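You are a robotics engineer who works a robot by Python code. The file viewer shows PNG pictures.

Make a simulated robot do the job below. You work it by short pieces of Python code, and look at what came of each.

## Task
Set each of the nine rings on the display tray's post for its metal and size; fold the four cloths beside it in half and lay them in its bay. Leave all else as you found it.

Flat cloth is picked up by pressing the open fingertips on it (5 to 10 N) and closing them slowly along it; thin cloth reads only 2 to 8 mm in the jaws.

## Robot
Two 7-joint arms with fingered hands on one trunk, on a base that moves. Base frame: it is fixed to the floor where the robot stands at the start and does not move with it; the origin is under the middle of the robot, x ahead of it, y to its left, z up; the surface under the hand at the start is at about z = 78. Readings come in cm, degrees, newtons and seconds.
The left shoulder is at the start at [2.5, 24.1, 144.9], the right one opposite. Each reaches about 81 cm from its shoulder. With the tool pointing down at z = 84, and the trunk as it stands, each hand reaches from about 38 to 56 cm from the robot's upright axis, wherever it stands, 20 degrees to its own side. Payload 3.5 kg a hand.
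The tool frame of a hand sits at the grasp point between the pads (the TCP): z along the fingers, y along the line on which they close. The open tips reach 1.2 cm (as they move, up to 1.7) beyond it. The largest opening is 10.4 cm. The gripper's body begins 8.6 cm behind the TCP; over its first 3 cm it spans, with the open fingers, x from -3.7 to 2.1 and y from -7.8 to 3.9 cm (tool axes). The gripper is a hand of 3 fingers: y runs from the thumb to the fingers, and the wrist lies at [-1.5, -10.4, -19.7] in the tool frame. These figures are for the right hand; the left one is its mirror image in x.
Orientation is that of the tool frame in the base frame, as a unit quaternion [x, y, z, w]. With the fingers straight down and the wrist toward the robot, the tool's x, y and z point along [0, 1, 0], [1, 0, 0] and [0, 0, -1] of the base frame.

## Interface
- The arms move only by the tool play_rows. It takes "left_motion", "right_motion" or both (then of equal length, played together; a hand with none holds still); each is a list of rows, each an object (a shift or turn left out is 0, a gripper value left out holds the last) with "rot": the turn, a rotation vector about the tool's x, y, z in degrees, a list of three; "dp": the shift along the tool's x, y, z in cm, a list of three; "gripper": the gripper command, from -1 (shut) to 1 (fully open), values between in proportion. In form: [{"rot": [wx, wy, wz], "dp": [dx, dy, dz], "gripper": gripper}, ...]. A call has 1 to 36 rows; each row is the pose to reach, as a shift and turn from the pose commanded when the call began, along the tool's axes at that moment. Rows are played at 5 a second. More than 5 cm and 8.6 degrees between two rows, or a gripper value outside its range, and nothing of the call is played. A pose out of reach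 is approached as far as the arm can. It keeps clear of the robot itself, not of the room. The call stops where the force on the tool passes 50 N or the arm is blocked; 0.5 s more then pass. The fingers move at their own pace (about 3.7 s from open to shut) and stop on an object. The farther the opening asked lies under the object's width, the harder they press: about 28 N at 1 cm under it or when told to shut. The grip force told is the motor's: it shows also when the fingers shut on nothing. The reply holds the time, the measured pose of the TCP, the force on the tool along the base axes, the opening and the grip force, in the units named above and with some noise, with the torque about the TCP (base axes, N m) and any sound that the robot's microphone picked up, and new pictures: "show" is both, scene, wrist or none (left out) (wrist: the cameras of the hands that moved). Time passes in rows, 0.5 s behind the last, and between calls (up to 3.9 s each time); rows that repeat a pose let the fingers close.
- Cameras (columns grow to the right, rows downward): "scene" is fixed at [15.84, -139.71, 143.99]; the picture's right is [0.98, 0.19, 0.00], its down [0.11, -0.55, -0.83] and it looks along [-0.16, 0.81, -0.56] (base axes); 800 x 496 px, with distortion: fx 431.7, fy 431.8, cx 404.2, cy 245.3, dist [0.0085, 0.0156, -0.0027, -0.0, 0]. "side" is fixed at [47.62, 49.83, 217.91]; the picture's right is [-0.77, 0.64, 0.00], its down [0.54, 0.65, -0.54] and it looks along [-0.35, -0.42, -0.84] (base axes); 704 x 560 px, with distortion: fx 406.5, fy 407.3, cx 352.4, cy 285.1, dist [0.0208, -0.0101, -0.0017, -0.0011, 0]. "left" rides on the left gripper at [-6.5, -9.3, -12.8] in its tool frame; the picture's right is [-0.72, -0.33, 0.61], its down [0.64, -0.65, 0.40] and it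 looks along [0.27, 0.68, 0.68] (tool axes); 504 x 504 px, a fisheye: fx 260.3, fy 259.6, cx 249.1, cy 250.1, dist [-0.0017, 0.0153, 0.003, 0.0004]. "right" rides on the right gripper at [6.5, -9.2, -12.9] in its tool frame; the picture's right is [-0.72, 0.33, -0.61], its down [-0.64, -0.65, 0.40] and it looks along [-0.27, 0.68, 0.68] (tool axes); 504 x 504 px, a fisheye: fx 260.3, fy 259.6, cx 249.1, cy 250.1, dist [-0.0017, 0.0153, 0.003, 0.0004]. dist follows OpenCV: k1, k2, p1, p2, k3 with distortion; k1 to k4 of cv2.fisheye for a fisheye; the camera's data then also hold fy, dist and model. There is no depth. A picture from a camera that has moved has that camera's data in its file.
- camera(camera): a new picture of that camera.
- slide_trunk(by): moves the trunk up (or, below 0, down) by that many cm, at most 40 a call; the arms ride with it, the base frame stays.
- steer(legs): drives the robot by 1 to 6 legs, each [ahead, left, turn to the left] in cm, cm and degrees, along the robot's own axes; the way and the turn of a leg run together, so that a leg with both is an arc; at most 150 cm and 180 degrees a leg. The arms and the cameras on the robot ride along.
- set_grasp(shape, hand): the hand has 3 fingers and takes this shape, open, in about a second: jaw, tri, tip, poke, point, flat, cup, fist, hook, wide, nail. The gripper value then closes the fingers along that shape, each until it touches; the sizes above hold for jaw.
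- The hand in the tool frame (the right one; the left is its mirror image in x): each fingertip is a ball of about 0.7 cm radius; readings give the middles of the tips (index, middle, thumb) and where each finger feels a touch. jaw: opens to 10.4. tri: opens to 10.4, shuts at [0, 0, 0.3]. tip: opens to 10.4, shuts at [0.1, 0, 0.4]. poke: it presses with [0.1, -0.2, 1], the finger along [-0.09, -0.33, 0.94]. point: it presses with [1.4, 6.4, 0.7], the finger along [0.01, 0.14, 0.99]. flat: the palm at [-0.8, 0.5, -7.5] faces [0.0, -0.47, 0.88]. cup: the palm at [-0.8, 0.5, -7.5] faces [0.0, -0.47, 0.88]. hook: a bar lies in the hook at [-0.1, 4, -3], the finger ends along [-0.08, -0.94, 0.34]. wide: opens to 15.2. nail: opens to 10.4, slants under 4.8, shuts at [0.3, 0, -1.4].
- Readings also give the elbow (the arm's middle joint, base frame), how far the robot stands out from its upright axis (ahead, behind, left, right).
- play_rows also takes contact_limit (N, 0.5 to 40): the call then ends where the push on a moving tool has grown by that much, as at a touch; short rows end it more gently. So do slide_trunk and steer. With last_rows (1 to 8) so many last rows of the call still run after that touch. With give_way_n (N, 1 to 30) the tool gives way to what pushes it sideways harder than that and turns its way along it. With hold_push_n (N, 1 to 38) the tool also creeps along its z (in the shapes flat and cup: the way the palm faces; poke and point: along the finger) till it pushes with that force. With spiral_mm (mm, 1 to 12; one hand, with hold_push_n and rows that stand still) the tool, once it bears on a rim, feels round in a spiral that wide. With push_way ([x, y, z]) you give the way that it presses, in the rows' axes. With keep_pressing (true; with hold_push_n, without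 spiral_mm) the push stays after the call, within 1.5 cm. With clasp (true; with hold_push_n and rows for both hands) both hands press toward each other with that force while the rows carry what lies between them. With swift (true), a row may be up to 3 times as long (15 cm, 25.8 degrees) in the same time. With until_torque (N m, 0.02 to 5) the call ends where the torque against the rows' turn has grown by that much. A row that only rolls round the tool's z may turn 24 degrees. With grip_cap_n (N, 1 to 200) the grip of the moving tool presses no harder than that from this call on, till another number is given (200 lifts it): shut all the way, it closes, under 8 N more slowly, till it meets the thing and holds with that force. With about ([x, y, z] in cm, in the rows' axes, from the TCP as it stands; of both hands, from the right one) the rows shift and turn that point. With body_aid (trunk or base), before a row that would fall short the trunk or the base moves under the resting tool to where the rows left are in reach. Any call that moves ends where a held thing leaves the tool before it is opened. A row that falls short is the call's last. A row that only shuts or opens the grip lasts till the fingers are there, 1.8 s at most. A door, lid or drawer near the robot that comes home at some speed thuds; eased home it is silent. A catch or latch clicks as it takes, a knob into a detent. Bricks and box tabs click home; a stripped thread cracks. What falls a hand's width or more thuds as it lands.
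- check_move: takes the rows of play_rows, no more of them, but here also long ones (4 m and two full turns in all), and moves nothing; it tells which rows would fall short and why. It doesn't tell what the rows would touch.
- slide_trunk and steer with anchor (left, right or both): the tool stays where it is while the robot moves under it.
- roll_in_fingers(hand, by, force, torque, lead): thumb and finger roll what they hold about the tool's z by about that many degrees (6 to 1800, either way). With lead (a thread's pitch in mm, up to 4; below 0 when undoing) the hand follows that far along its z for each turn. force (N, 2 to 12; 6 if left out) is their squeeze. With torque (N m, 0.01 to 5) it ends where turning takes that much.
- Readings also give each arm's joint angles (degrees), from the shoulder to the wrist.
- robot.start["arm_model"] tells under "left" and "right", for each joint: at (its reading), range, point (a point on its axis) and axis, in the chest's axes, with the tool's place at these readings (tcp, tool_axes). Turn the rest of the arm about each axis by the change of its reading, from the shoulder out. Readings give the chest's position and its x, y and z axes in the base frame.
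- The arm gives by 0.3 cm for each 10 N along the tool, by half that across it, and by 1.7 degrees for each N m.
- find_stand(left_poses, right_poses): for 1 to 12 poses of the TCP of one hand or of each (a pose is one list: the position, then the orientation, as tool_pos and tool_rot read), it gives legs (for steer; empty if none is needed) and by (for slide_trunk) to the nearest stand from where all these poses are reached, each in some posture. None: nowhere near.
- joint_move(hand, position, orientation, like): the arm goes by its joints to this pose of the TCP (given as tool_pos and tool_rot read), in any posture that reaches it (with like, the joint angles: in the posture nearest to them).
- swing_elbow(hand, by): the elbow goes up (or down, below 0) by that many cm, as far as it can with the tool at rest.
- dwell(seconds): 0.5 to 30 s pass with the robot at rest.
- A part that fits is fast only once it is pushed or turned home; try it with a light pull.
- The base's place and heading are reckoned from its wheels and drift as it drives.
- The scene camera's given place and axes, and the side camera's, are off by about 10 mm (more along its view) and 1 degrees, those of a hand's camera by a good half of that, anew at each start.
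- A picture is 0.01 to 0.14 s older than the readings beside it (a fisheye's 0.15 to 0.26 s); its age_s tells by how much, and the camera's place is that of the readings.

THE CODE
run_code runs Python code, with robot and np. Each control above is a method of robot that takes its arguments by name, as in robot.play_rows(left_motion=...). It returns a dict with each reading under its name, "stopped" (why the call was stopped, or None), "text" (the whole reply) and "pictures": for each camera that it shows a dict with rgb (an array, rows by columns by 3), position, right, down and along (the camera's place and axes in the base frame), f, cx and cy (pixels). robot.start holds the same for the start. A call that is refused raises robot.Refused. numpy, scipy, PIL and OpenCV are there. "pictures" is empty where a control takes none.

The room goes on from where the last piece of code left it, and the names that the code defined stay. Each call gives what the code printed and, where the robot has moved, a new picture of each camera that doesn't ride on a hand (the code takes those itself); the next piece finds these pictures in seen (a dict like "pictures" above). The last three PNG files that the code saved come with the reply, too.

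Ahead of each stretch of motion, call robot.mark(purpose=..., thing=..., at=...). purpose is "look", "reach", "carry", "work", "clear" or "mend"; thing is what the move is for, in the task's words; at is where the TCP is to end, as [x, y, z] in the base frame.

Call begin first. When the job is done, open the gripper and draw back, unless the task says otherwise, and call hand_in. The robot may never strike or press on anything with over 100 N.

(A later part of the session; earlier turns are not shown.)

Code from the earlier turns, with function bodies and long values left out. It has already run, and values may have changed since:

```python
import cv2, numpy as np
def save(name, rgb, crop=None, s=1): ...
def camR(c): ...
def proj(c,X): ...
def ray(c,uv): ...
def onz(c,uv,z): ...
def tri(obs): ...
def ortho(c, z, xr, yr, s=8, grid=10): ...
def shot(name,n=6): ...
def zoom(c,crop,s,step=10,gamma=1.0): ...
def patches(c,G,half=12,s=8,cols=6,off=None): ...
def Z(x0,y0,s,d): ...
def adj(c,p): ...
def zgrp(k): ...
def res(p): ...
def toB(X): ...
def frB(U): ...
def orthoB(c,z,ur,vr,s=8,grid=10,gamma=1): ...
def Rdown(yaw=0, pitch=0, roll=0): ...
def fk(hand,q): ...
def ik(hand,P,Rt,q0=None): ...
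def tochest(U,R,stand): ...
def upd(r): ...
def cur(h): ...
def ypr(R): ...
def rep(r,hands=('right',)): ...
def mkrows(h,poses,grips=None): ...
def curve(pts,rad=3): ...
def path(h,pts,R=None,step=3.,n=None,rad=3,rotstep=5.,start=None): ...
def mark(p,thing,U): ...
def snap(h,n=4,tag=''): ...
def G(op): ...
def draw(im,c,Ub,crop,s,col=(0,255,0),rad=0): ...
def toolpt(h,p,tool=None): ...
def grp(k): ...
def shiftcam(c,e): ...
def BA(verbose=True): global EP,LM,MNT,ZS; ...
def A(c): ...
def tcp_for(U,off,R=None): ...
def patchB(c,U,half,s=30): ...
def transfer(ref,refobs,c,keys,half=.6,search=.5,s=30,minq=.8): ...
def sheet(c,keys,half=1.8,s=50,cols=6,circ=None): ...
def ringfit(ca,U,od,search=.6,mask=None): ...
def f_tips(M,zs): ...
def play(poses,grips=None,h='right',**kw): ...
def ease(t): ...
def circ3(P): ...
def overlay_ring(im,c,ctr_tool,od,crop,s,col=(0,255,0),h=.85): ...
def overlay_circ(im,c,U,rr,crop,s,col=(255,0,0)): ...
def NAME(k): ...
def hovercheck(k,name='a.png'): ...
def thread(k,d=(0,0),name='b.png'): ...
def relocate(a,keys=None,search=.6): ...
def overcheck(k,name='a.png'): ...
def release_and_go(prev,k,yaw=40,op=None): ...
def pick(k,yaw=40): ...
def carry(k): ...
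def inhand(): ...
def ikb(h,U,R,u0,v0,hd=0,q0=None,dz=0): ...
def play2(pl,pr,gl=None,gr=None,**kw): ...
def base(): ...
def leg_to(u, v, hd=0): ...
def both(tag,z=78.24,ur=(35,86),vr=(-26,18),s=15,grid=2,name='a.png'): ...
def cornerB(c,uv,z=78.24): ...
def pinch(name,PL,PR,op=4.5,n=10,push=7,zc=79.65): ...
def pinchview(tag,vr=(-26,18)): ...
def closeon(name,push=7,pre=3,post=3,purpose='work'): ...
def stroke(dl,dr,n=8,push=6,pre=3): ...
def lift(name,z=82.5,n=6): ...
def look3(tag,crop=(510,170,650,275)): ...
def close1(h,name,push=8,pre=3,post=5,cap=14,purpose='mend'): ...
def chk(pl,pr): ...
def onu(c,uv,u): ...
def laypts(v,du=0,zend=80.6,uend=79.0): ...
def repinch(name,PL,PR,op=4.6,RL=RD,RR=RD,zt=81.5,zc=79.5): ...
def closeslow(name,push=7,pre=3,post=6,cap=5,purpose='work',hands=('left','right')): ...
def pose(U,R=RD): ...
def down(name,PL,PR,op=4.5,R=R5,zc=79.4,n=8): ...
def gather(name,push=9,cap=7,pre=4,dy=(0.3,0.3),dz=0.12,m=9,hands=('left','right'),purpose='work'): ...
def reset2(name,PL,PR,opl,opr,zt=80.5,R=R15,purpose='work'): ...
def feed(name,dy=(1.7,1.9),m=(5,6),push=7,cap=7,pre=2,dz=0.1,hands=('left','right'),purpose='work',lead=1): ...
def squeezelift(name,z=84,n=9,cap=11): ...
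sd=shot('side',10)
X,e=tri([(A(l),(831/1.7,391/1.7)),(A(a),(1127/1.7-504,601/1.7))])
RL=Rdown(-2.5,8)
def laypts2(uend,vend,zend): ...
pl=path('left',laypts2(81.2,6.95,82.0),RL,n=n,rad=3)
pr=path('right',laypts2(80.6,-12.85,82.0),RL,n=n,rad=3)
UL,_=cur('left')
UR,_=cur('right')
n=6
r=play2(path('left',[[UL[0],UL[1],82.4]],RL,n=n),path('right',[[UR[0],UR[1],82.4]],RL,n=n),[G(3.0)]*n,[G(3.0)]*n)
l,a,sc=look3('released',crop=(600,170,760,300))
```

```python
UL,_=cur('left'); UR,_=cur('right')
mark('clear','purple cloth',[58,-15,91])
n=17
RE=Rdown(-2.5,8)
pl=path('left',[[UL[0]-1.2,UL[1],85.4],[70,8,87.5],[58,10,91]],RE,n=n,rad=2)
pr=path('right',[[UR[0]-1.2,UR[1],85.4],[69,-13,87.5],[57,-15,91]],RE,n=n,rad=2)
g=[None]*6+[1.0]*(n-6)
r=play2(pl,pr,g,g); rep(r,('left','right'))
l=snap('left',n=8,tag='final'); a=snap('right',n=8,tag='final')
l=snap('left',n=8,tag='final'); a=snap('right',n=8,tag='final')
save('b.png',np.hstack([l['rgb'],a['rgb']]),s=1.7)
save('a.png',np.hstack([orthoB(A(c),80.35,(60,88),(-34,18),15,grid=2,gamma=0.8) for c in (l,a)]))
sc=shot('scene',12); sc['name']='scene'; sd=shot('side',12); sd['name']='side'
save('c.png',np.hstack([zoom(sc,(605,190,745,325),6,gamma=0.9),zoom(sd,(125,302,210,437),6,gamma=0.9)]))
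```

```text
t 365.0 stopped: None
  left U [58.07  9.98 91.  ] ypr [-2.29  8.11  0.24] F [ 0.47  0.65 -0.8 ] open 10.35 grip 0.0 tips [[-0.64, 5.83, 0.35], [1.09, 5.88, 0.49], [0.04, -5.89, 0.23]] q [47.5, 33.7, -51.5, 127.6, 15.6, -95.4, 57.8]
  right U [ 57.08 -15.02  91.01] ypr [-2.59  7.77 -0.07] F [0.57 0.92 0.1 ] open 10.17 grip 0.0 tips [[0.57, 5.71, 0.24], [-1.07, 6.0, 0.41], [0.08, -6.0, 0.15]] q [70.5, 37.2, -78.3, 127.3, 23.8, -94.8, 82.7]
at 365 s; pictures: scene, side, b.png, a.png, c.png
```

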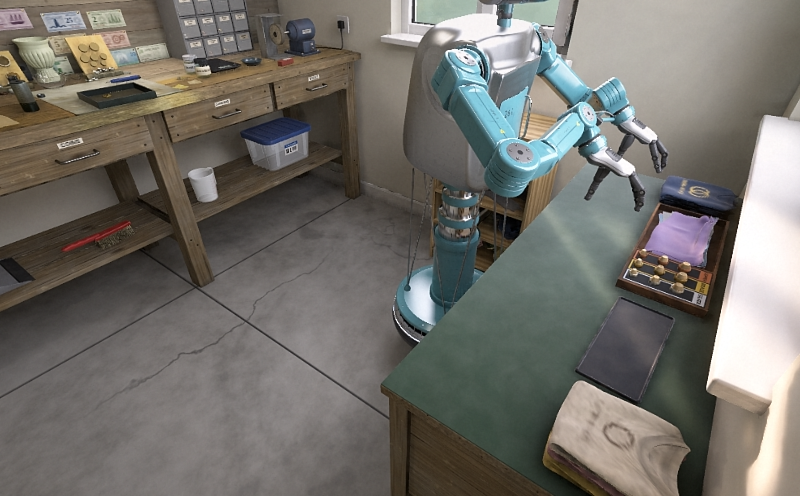

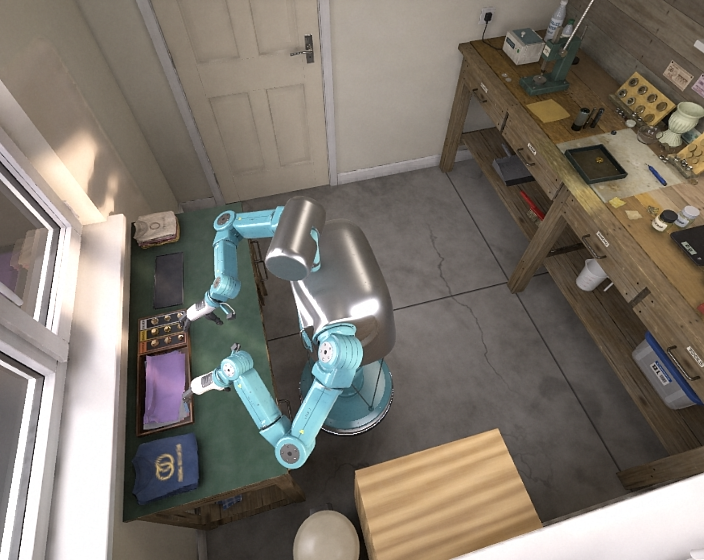

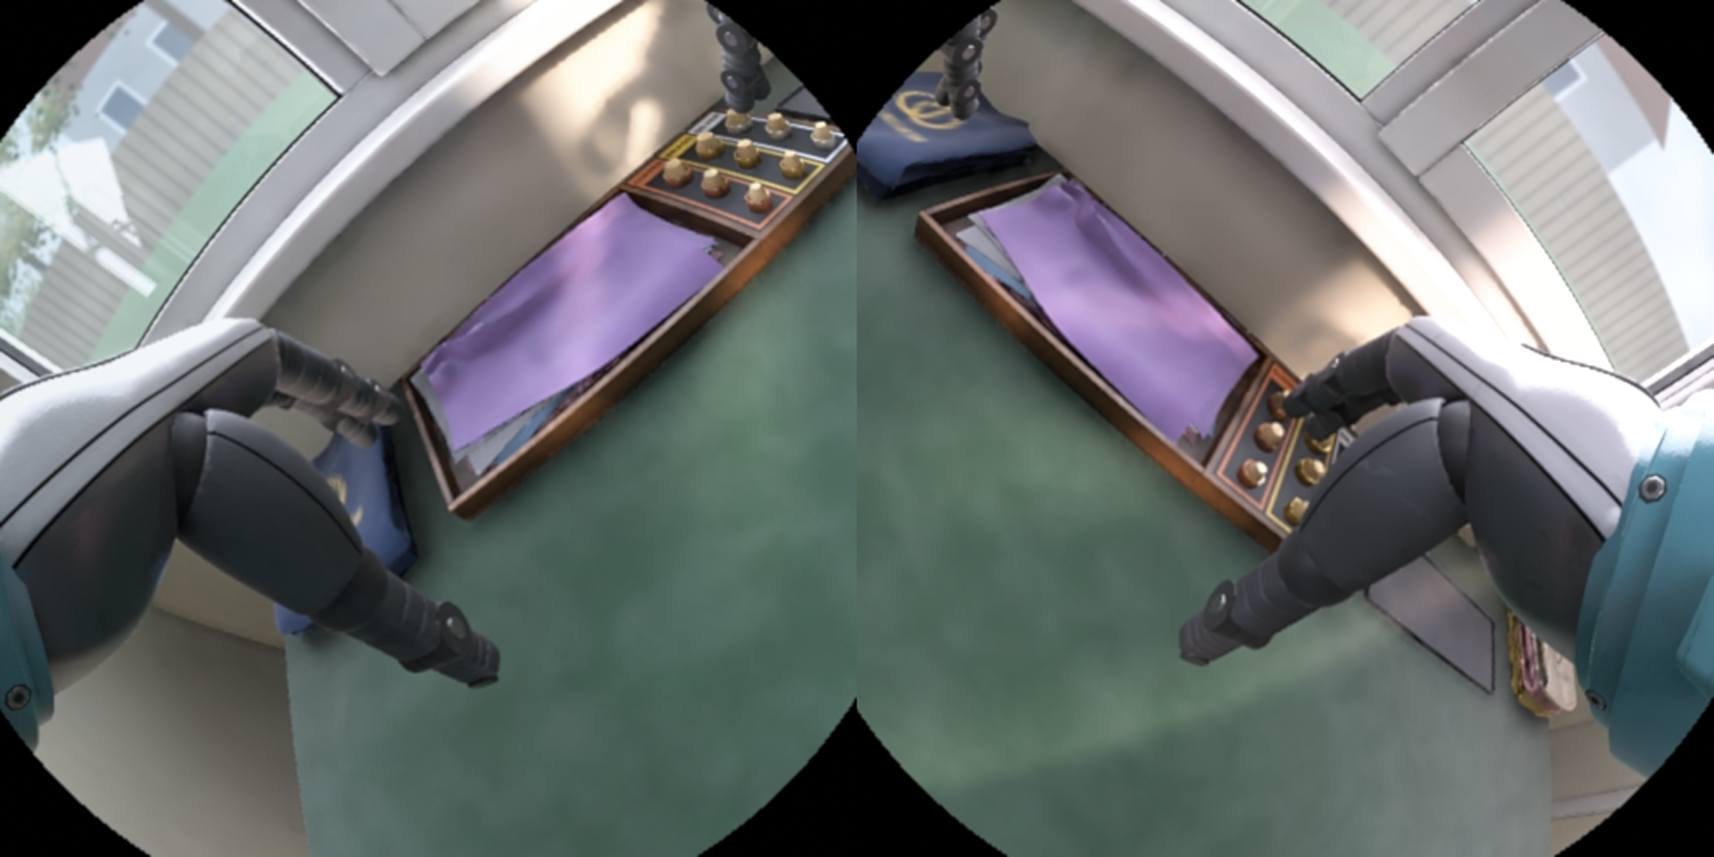

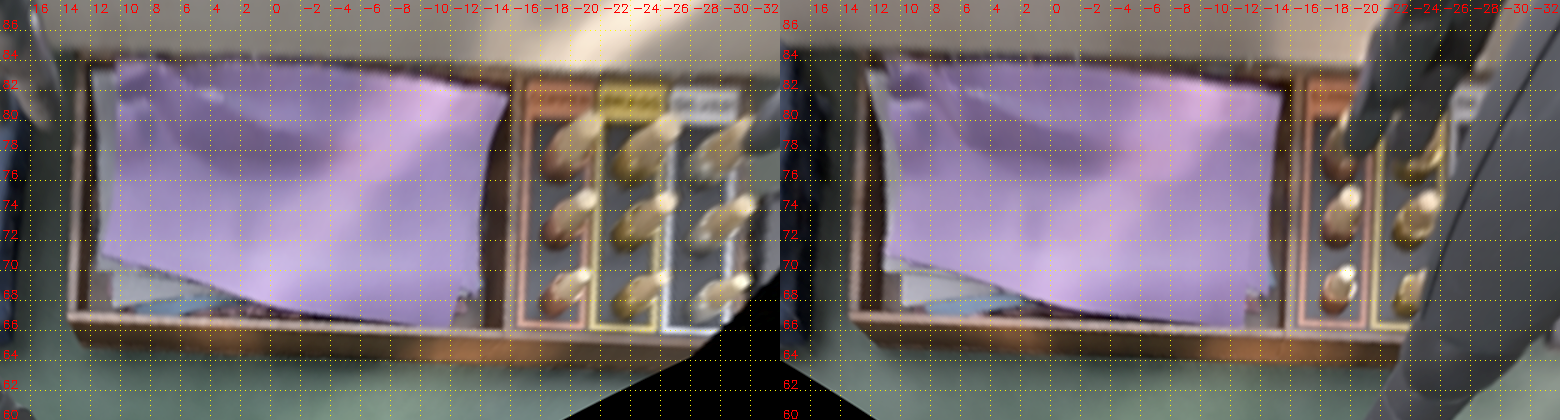

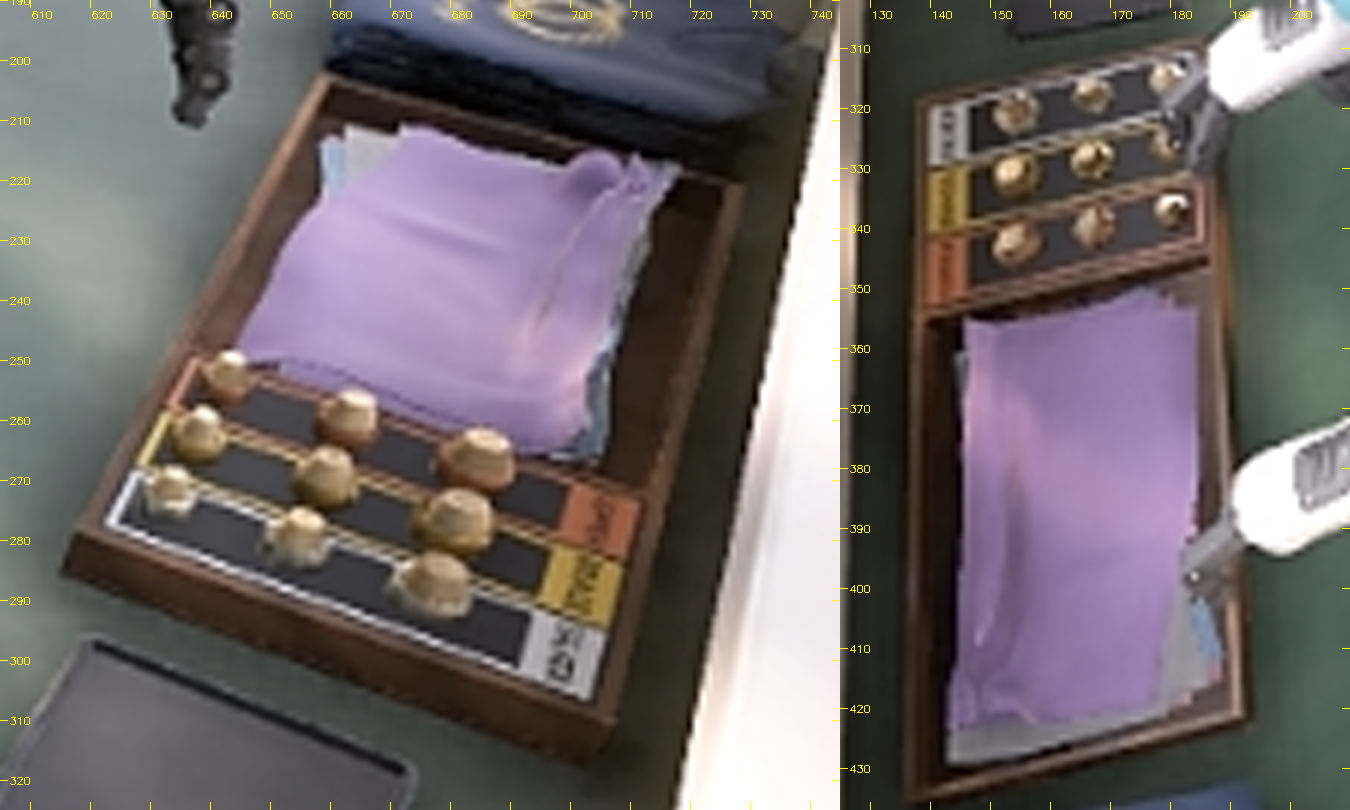

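```python
s0=robot.start['pictures']
save('a.png',np.hstack([zoom(l,(365,50,504,150),6,gamma=0.8,step=0),zoom(a,(200,205,300,305),6,gamma=0.8,step=0)]))
save('b.png',np.vstack([s0['scene']['rgb'],sc['rgb']]),s=1.3)
save('c.png',np.hstack([s0['side']['rgb'],sd['rgb']]),s=1.2)
X,e=tri([(A(l),(441/1.7,344/1.7)),(A(a),(1080/1.7-504,186/1.7))]); print('fold top left',toB(X),e)
X,e=tri([(A(l),(624/1.7,195/1.7)),(A(a),(1259/1.7-504,355/1.7))]); print('fold right end',toB(X),e)
```

```text
fold top left [77.82  6.77 83.89] [array([-0.3, -0.2]), array([-0.2,  0.3])]
fold right end [ 81.17 -15.39  80.54] [array([-0.9, -0.9]), array([-0.7,  0.9])]
at 365 s; pictures: a.png, b.png, c.png
```

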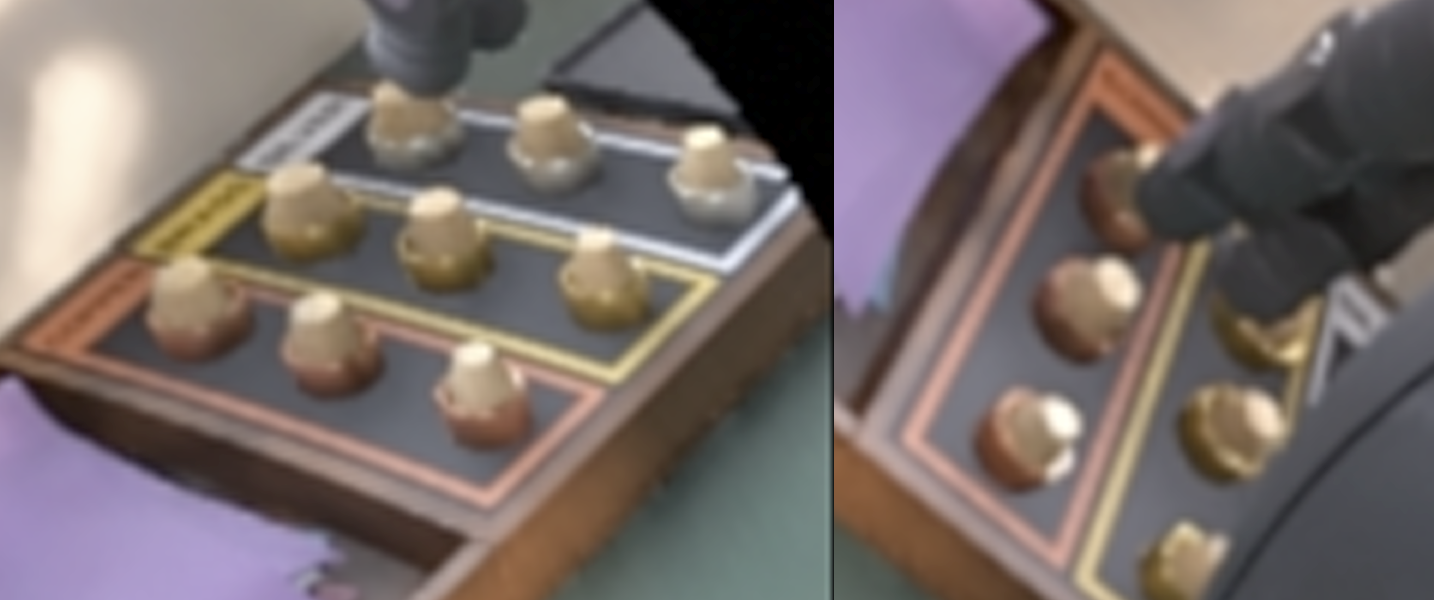

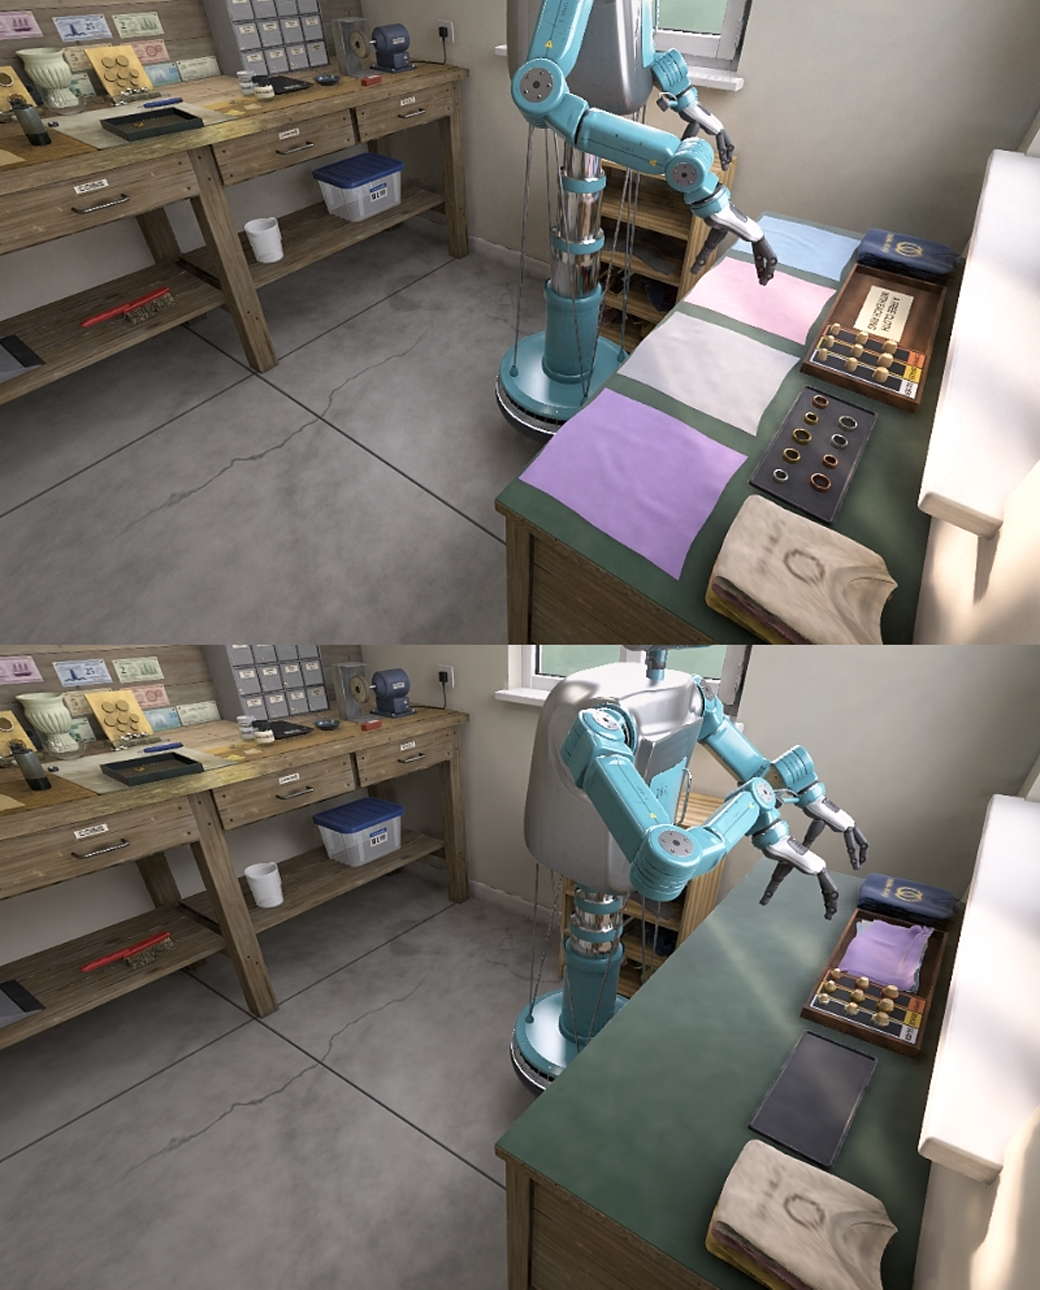

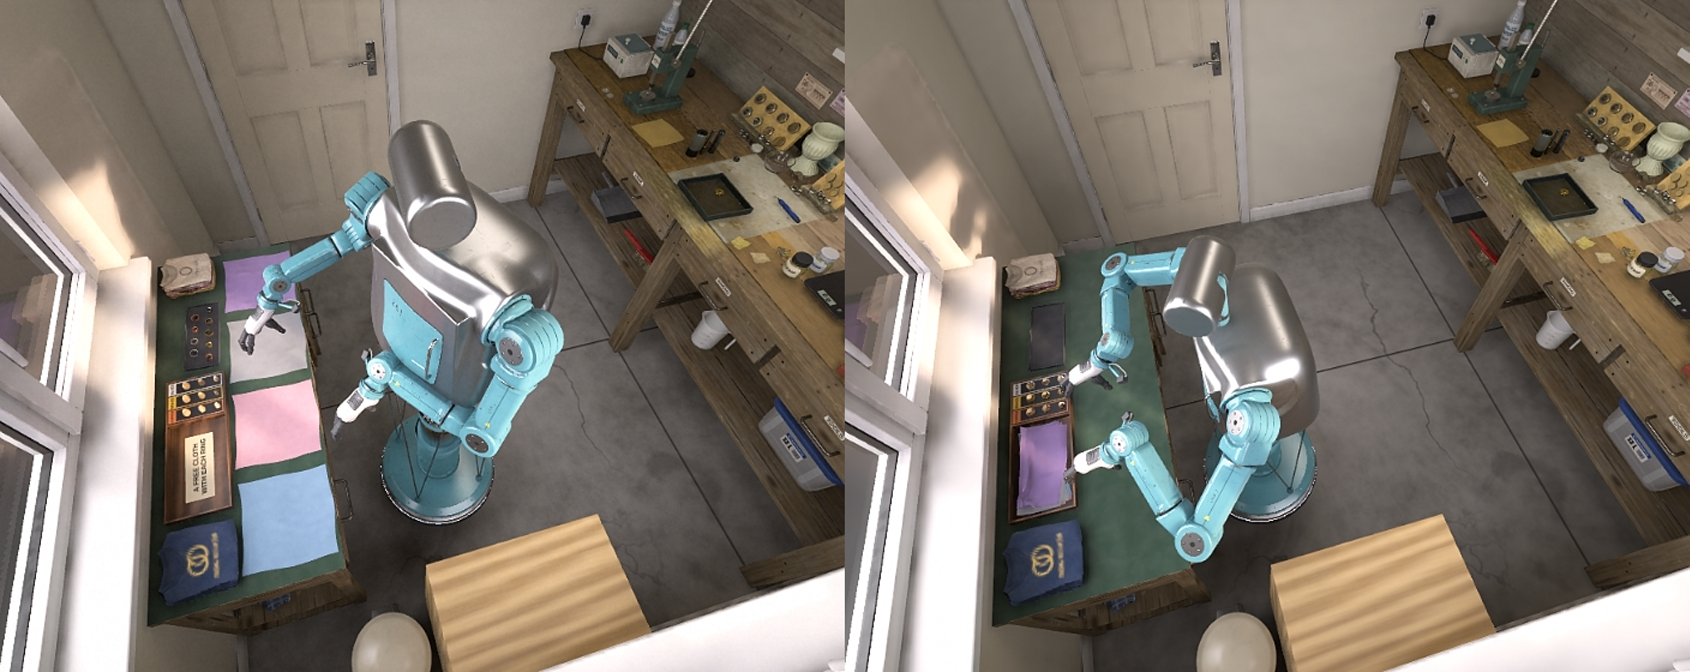

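```python
save('a.png',np.hstack([zoom(l,(230,180,310,260),9,gamma=0.8),zoom(a,(85,85,165,165),9,gamma=0.8)]))
save('b.png',np.hstack([zoom(sc,(675,200,735,250),12,gamma=0.9,step=5),zoom(sd,(130,390,180,440),12,gamma=0.9,step=5)]))
for z in (80,81,82,83,84):
    P=frB([79.5,7.5,z]); print(z,[proj(A(c),P)[0].round(1) for c in (l,a,sc,sd)])
# the tray's far left corner, to tie the fixed cameras to the present odometry
P=frB([84.5,12.8,80.35]); print([proj(A(c),P)[0].round(1) for c in (l,a,sc,sd)])
```

```text
80 [array([268.7, 215.9]), array([123.5, 124.3]), array([707.6, 229.9]), array([148.8, 409.6])]
81 [array([264.5, 212.2]), array([126.1, 119.4]), array([709.2, 226.9]), array([147.5, 408.7])]
82 [array([260.3, 208.3]), array([128.9, 114.5]), array([710.8, 223.8]), array([146.2, 407.8])]
83 [array([255.9, 204.3]), array([131.7, 109.4]), array([712.4, 220.6]), array([145. , 406.9])]
84 [array([251.5, 200.3]), array([134.6, 104.2]), array([714. , 217.4]), array([143.7, 406. ])]
[array([235.3, 222.5]), array([121.1,  98.6]), array([732. , 226.3]), array([132.3, 429. ])]
at 365 s; pictures: a.png, b.png
```

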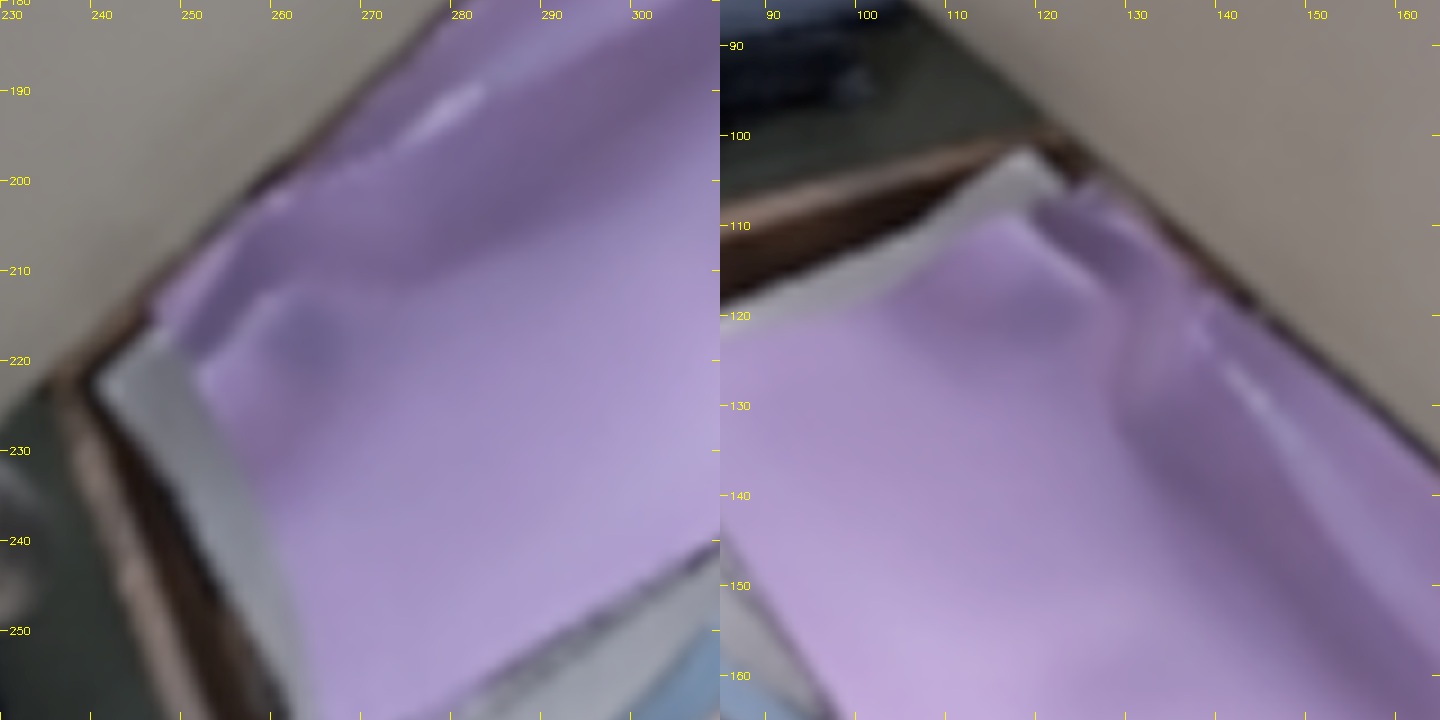

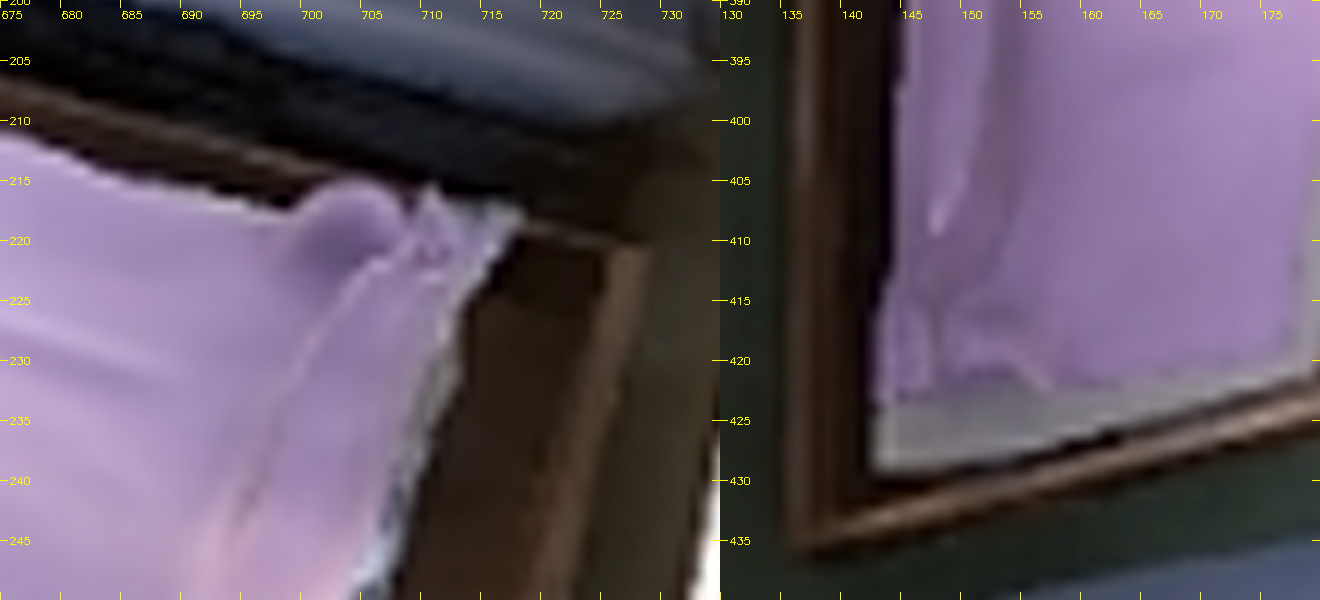

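```python
for nm,pl_,pr_ in (('pucker top',(251.7,221.5),(118,109)),('fold end',(247,214),(126.5,105)),('gray ear',(240.5,222.5),(119,101.5)),('highlight',(279,193),(143.5,128)),('rim corner',(236,221),(121.5,99))):
    X,e=tri([(A(l),pl_),(A(a),pr_)]); print(nm,toB(X),e)
```

```text
pucker top [79.99  9.95 81.13] [array([-0.3, -0.2]), array([-0.2,  0.3])]
fold end [81.96  9.91 81.49] [array([-0.3, -0.2]), array([-0.2,  0.3])]
gray ear [82.44 11.76 80.86] [array([-0.1,  0. ]), array([0. , 0.1])]
highlight [78.94  3.96 82.11] [array([-0.3, -0.2]), array([-0.2,  0.3])]
rim corner [84.12 12.45 80.62] [array([0.2, 0.3]), array([ 0.3, -0.2])]
at 365 s; pictures: none, as the robot has not moved
```

Request:
hand_in()

```text
Handed in.
```

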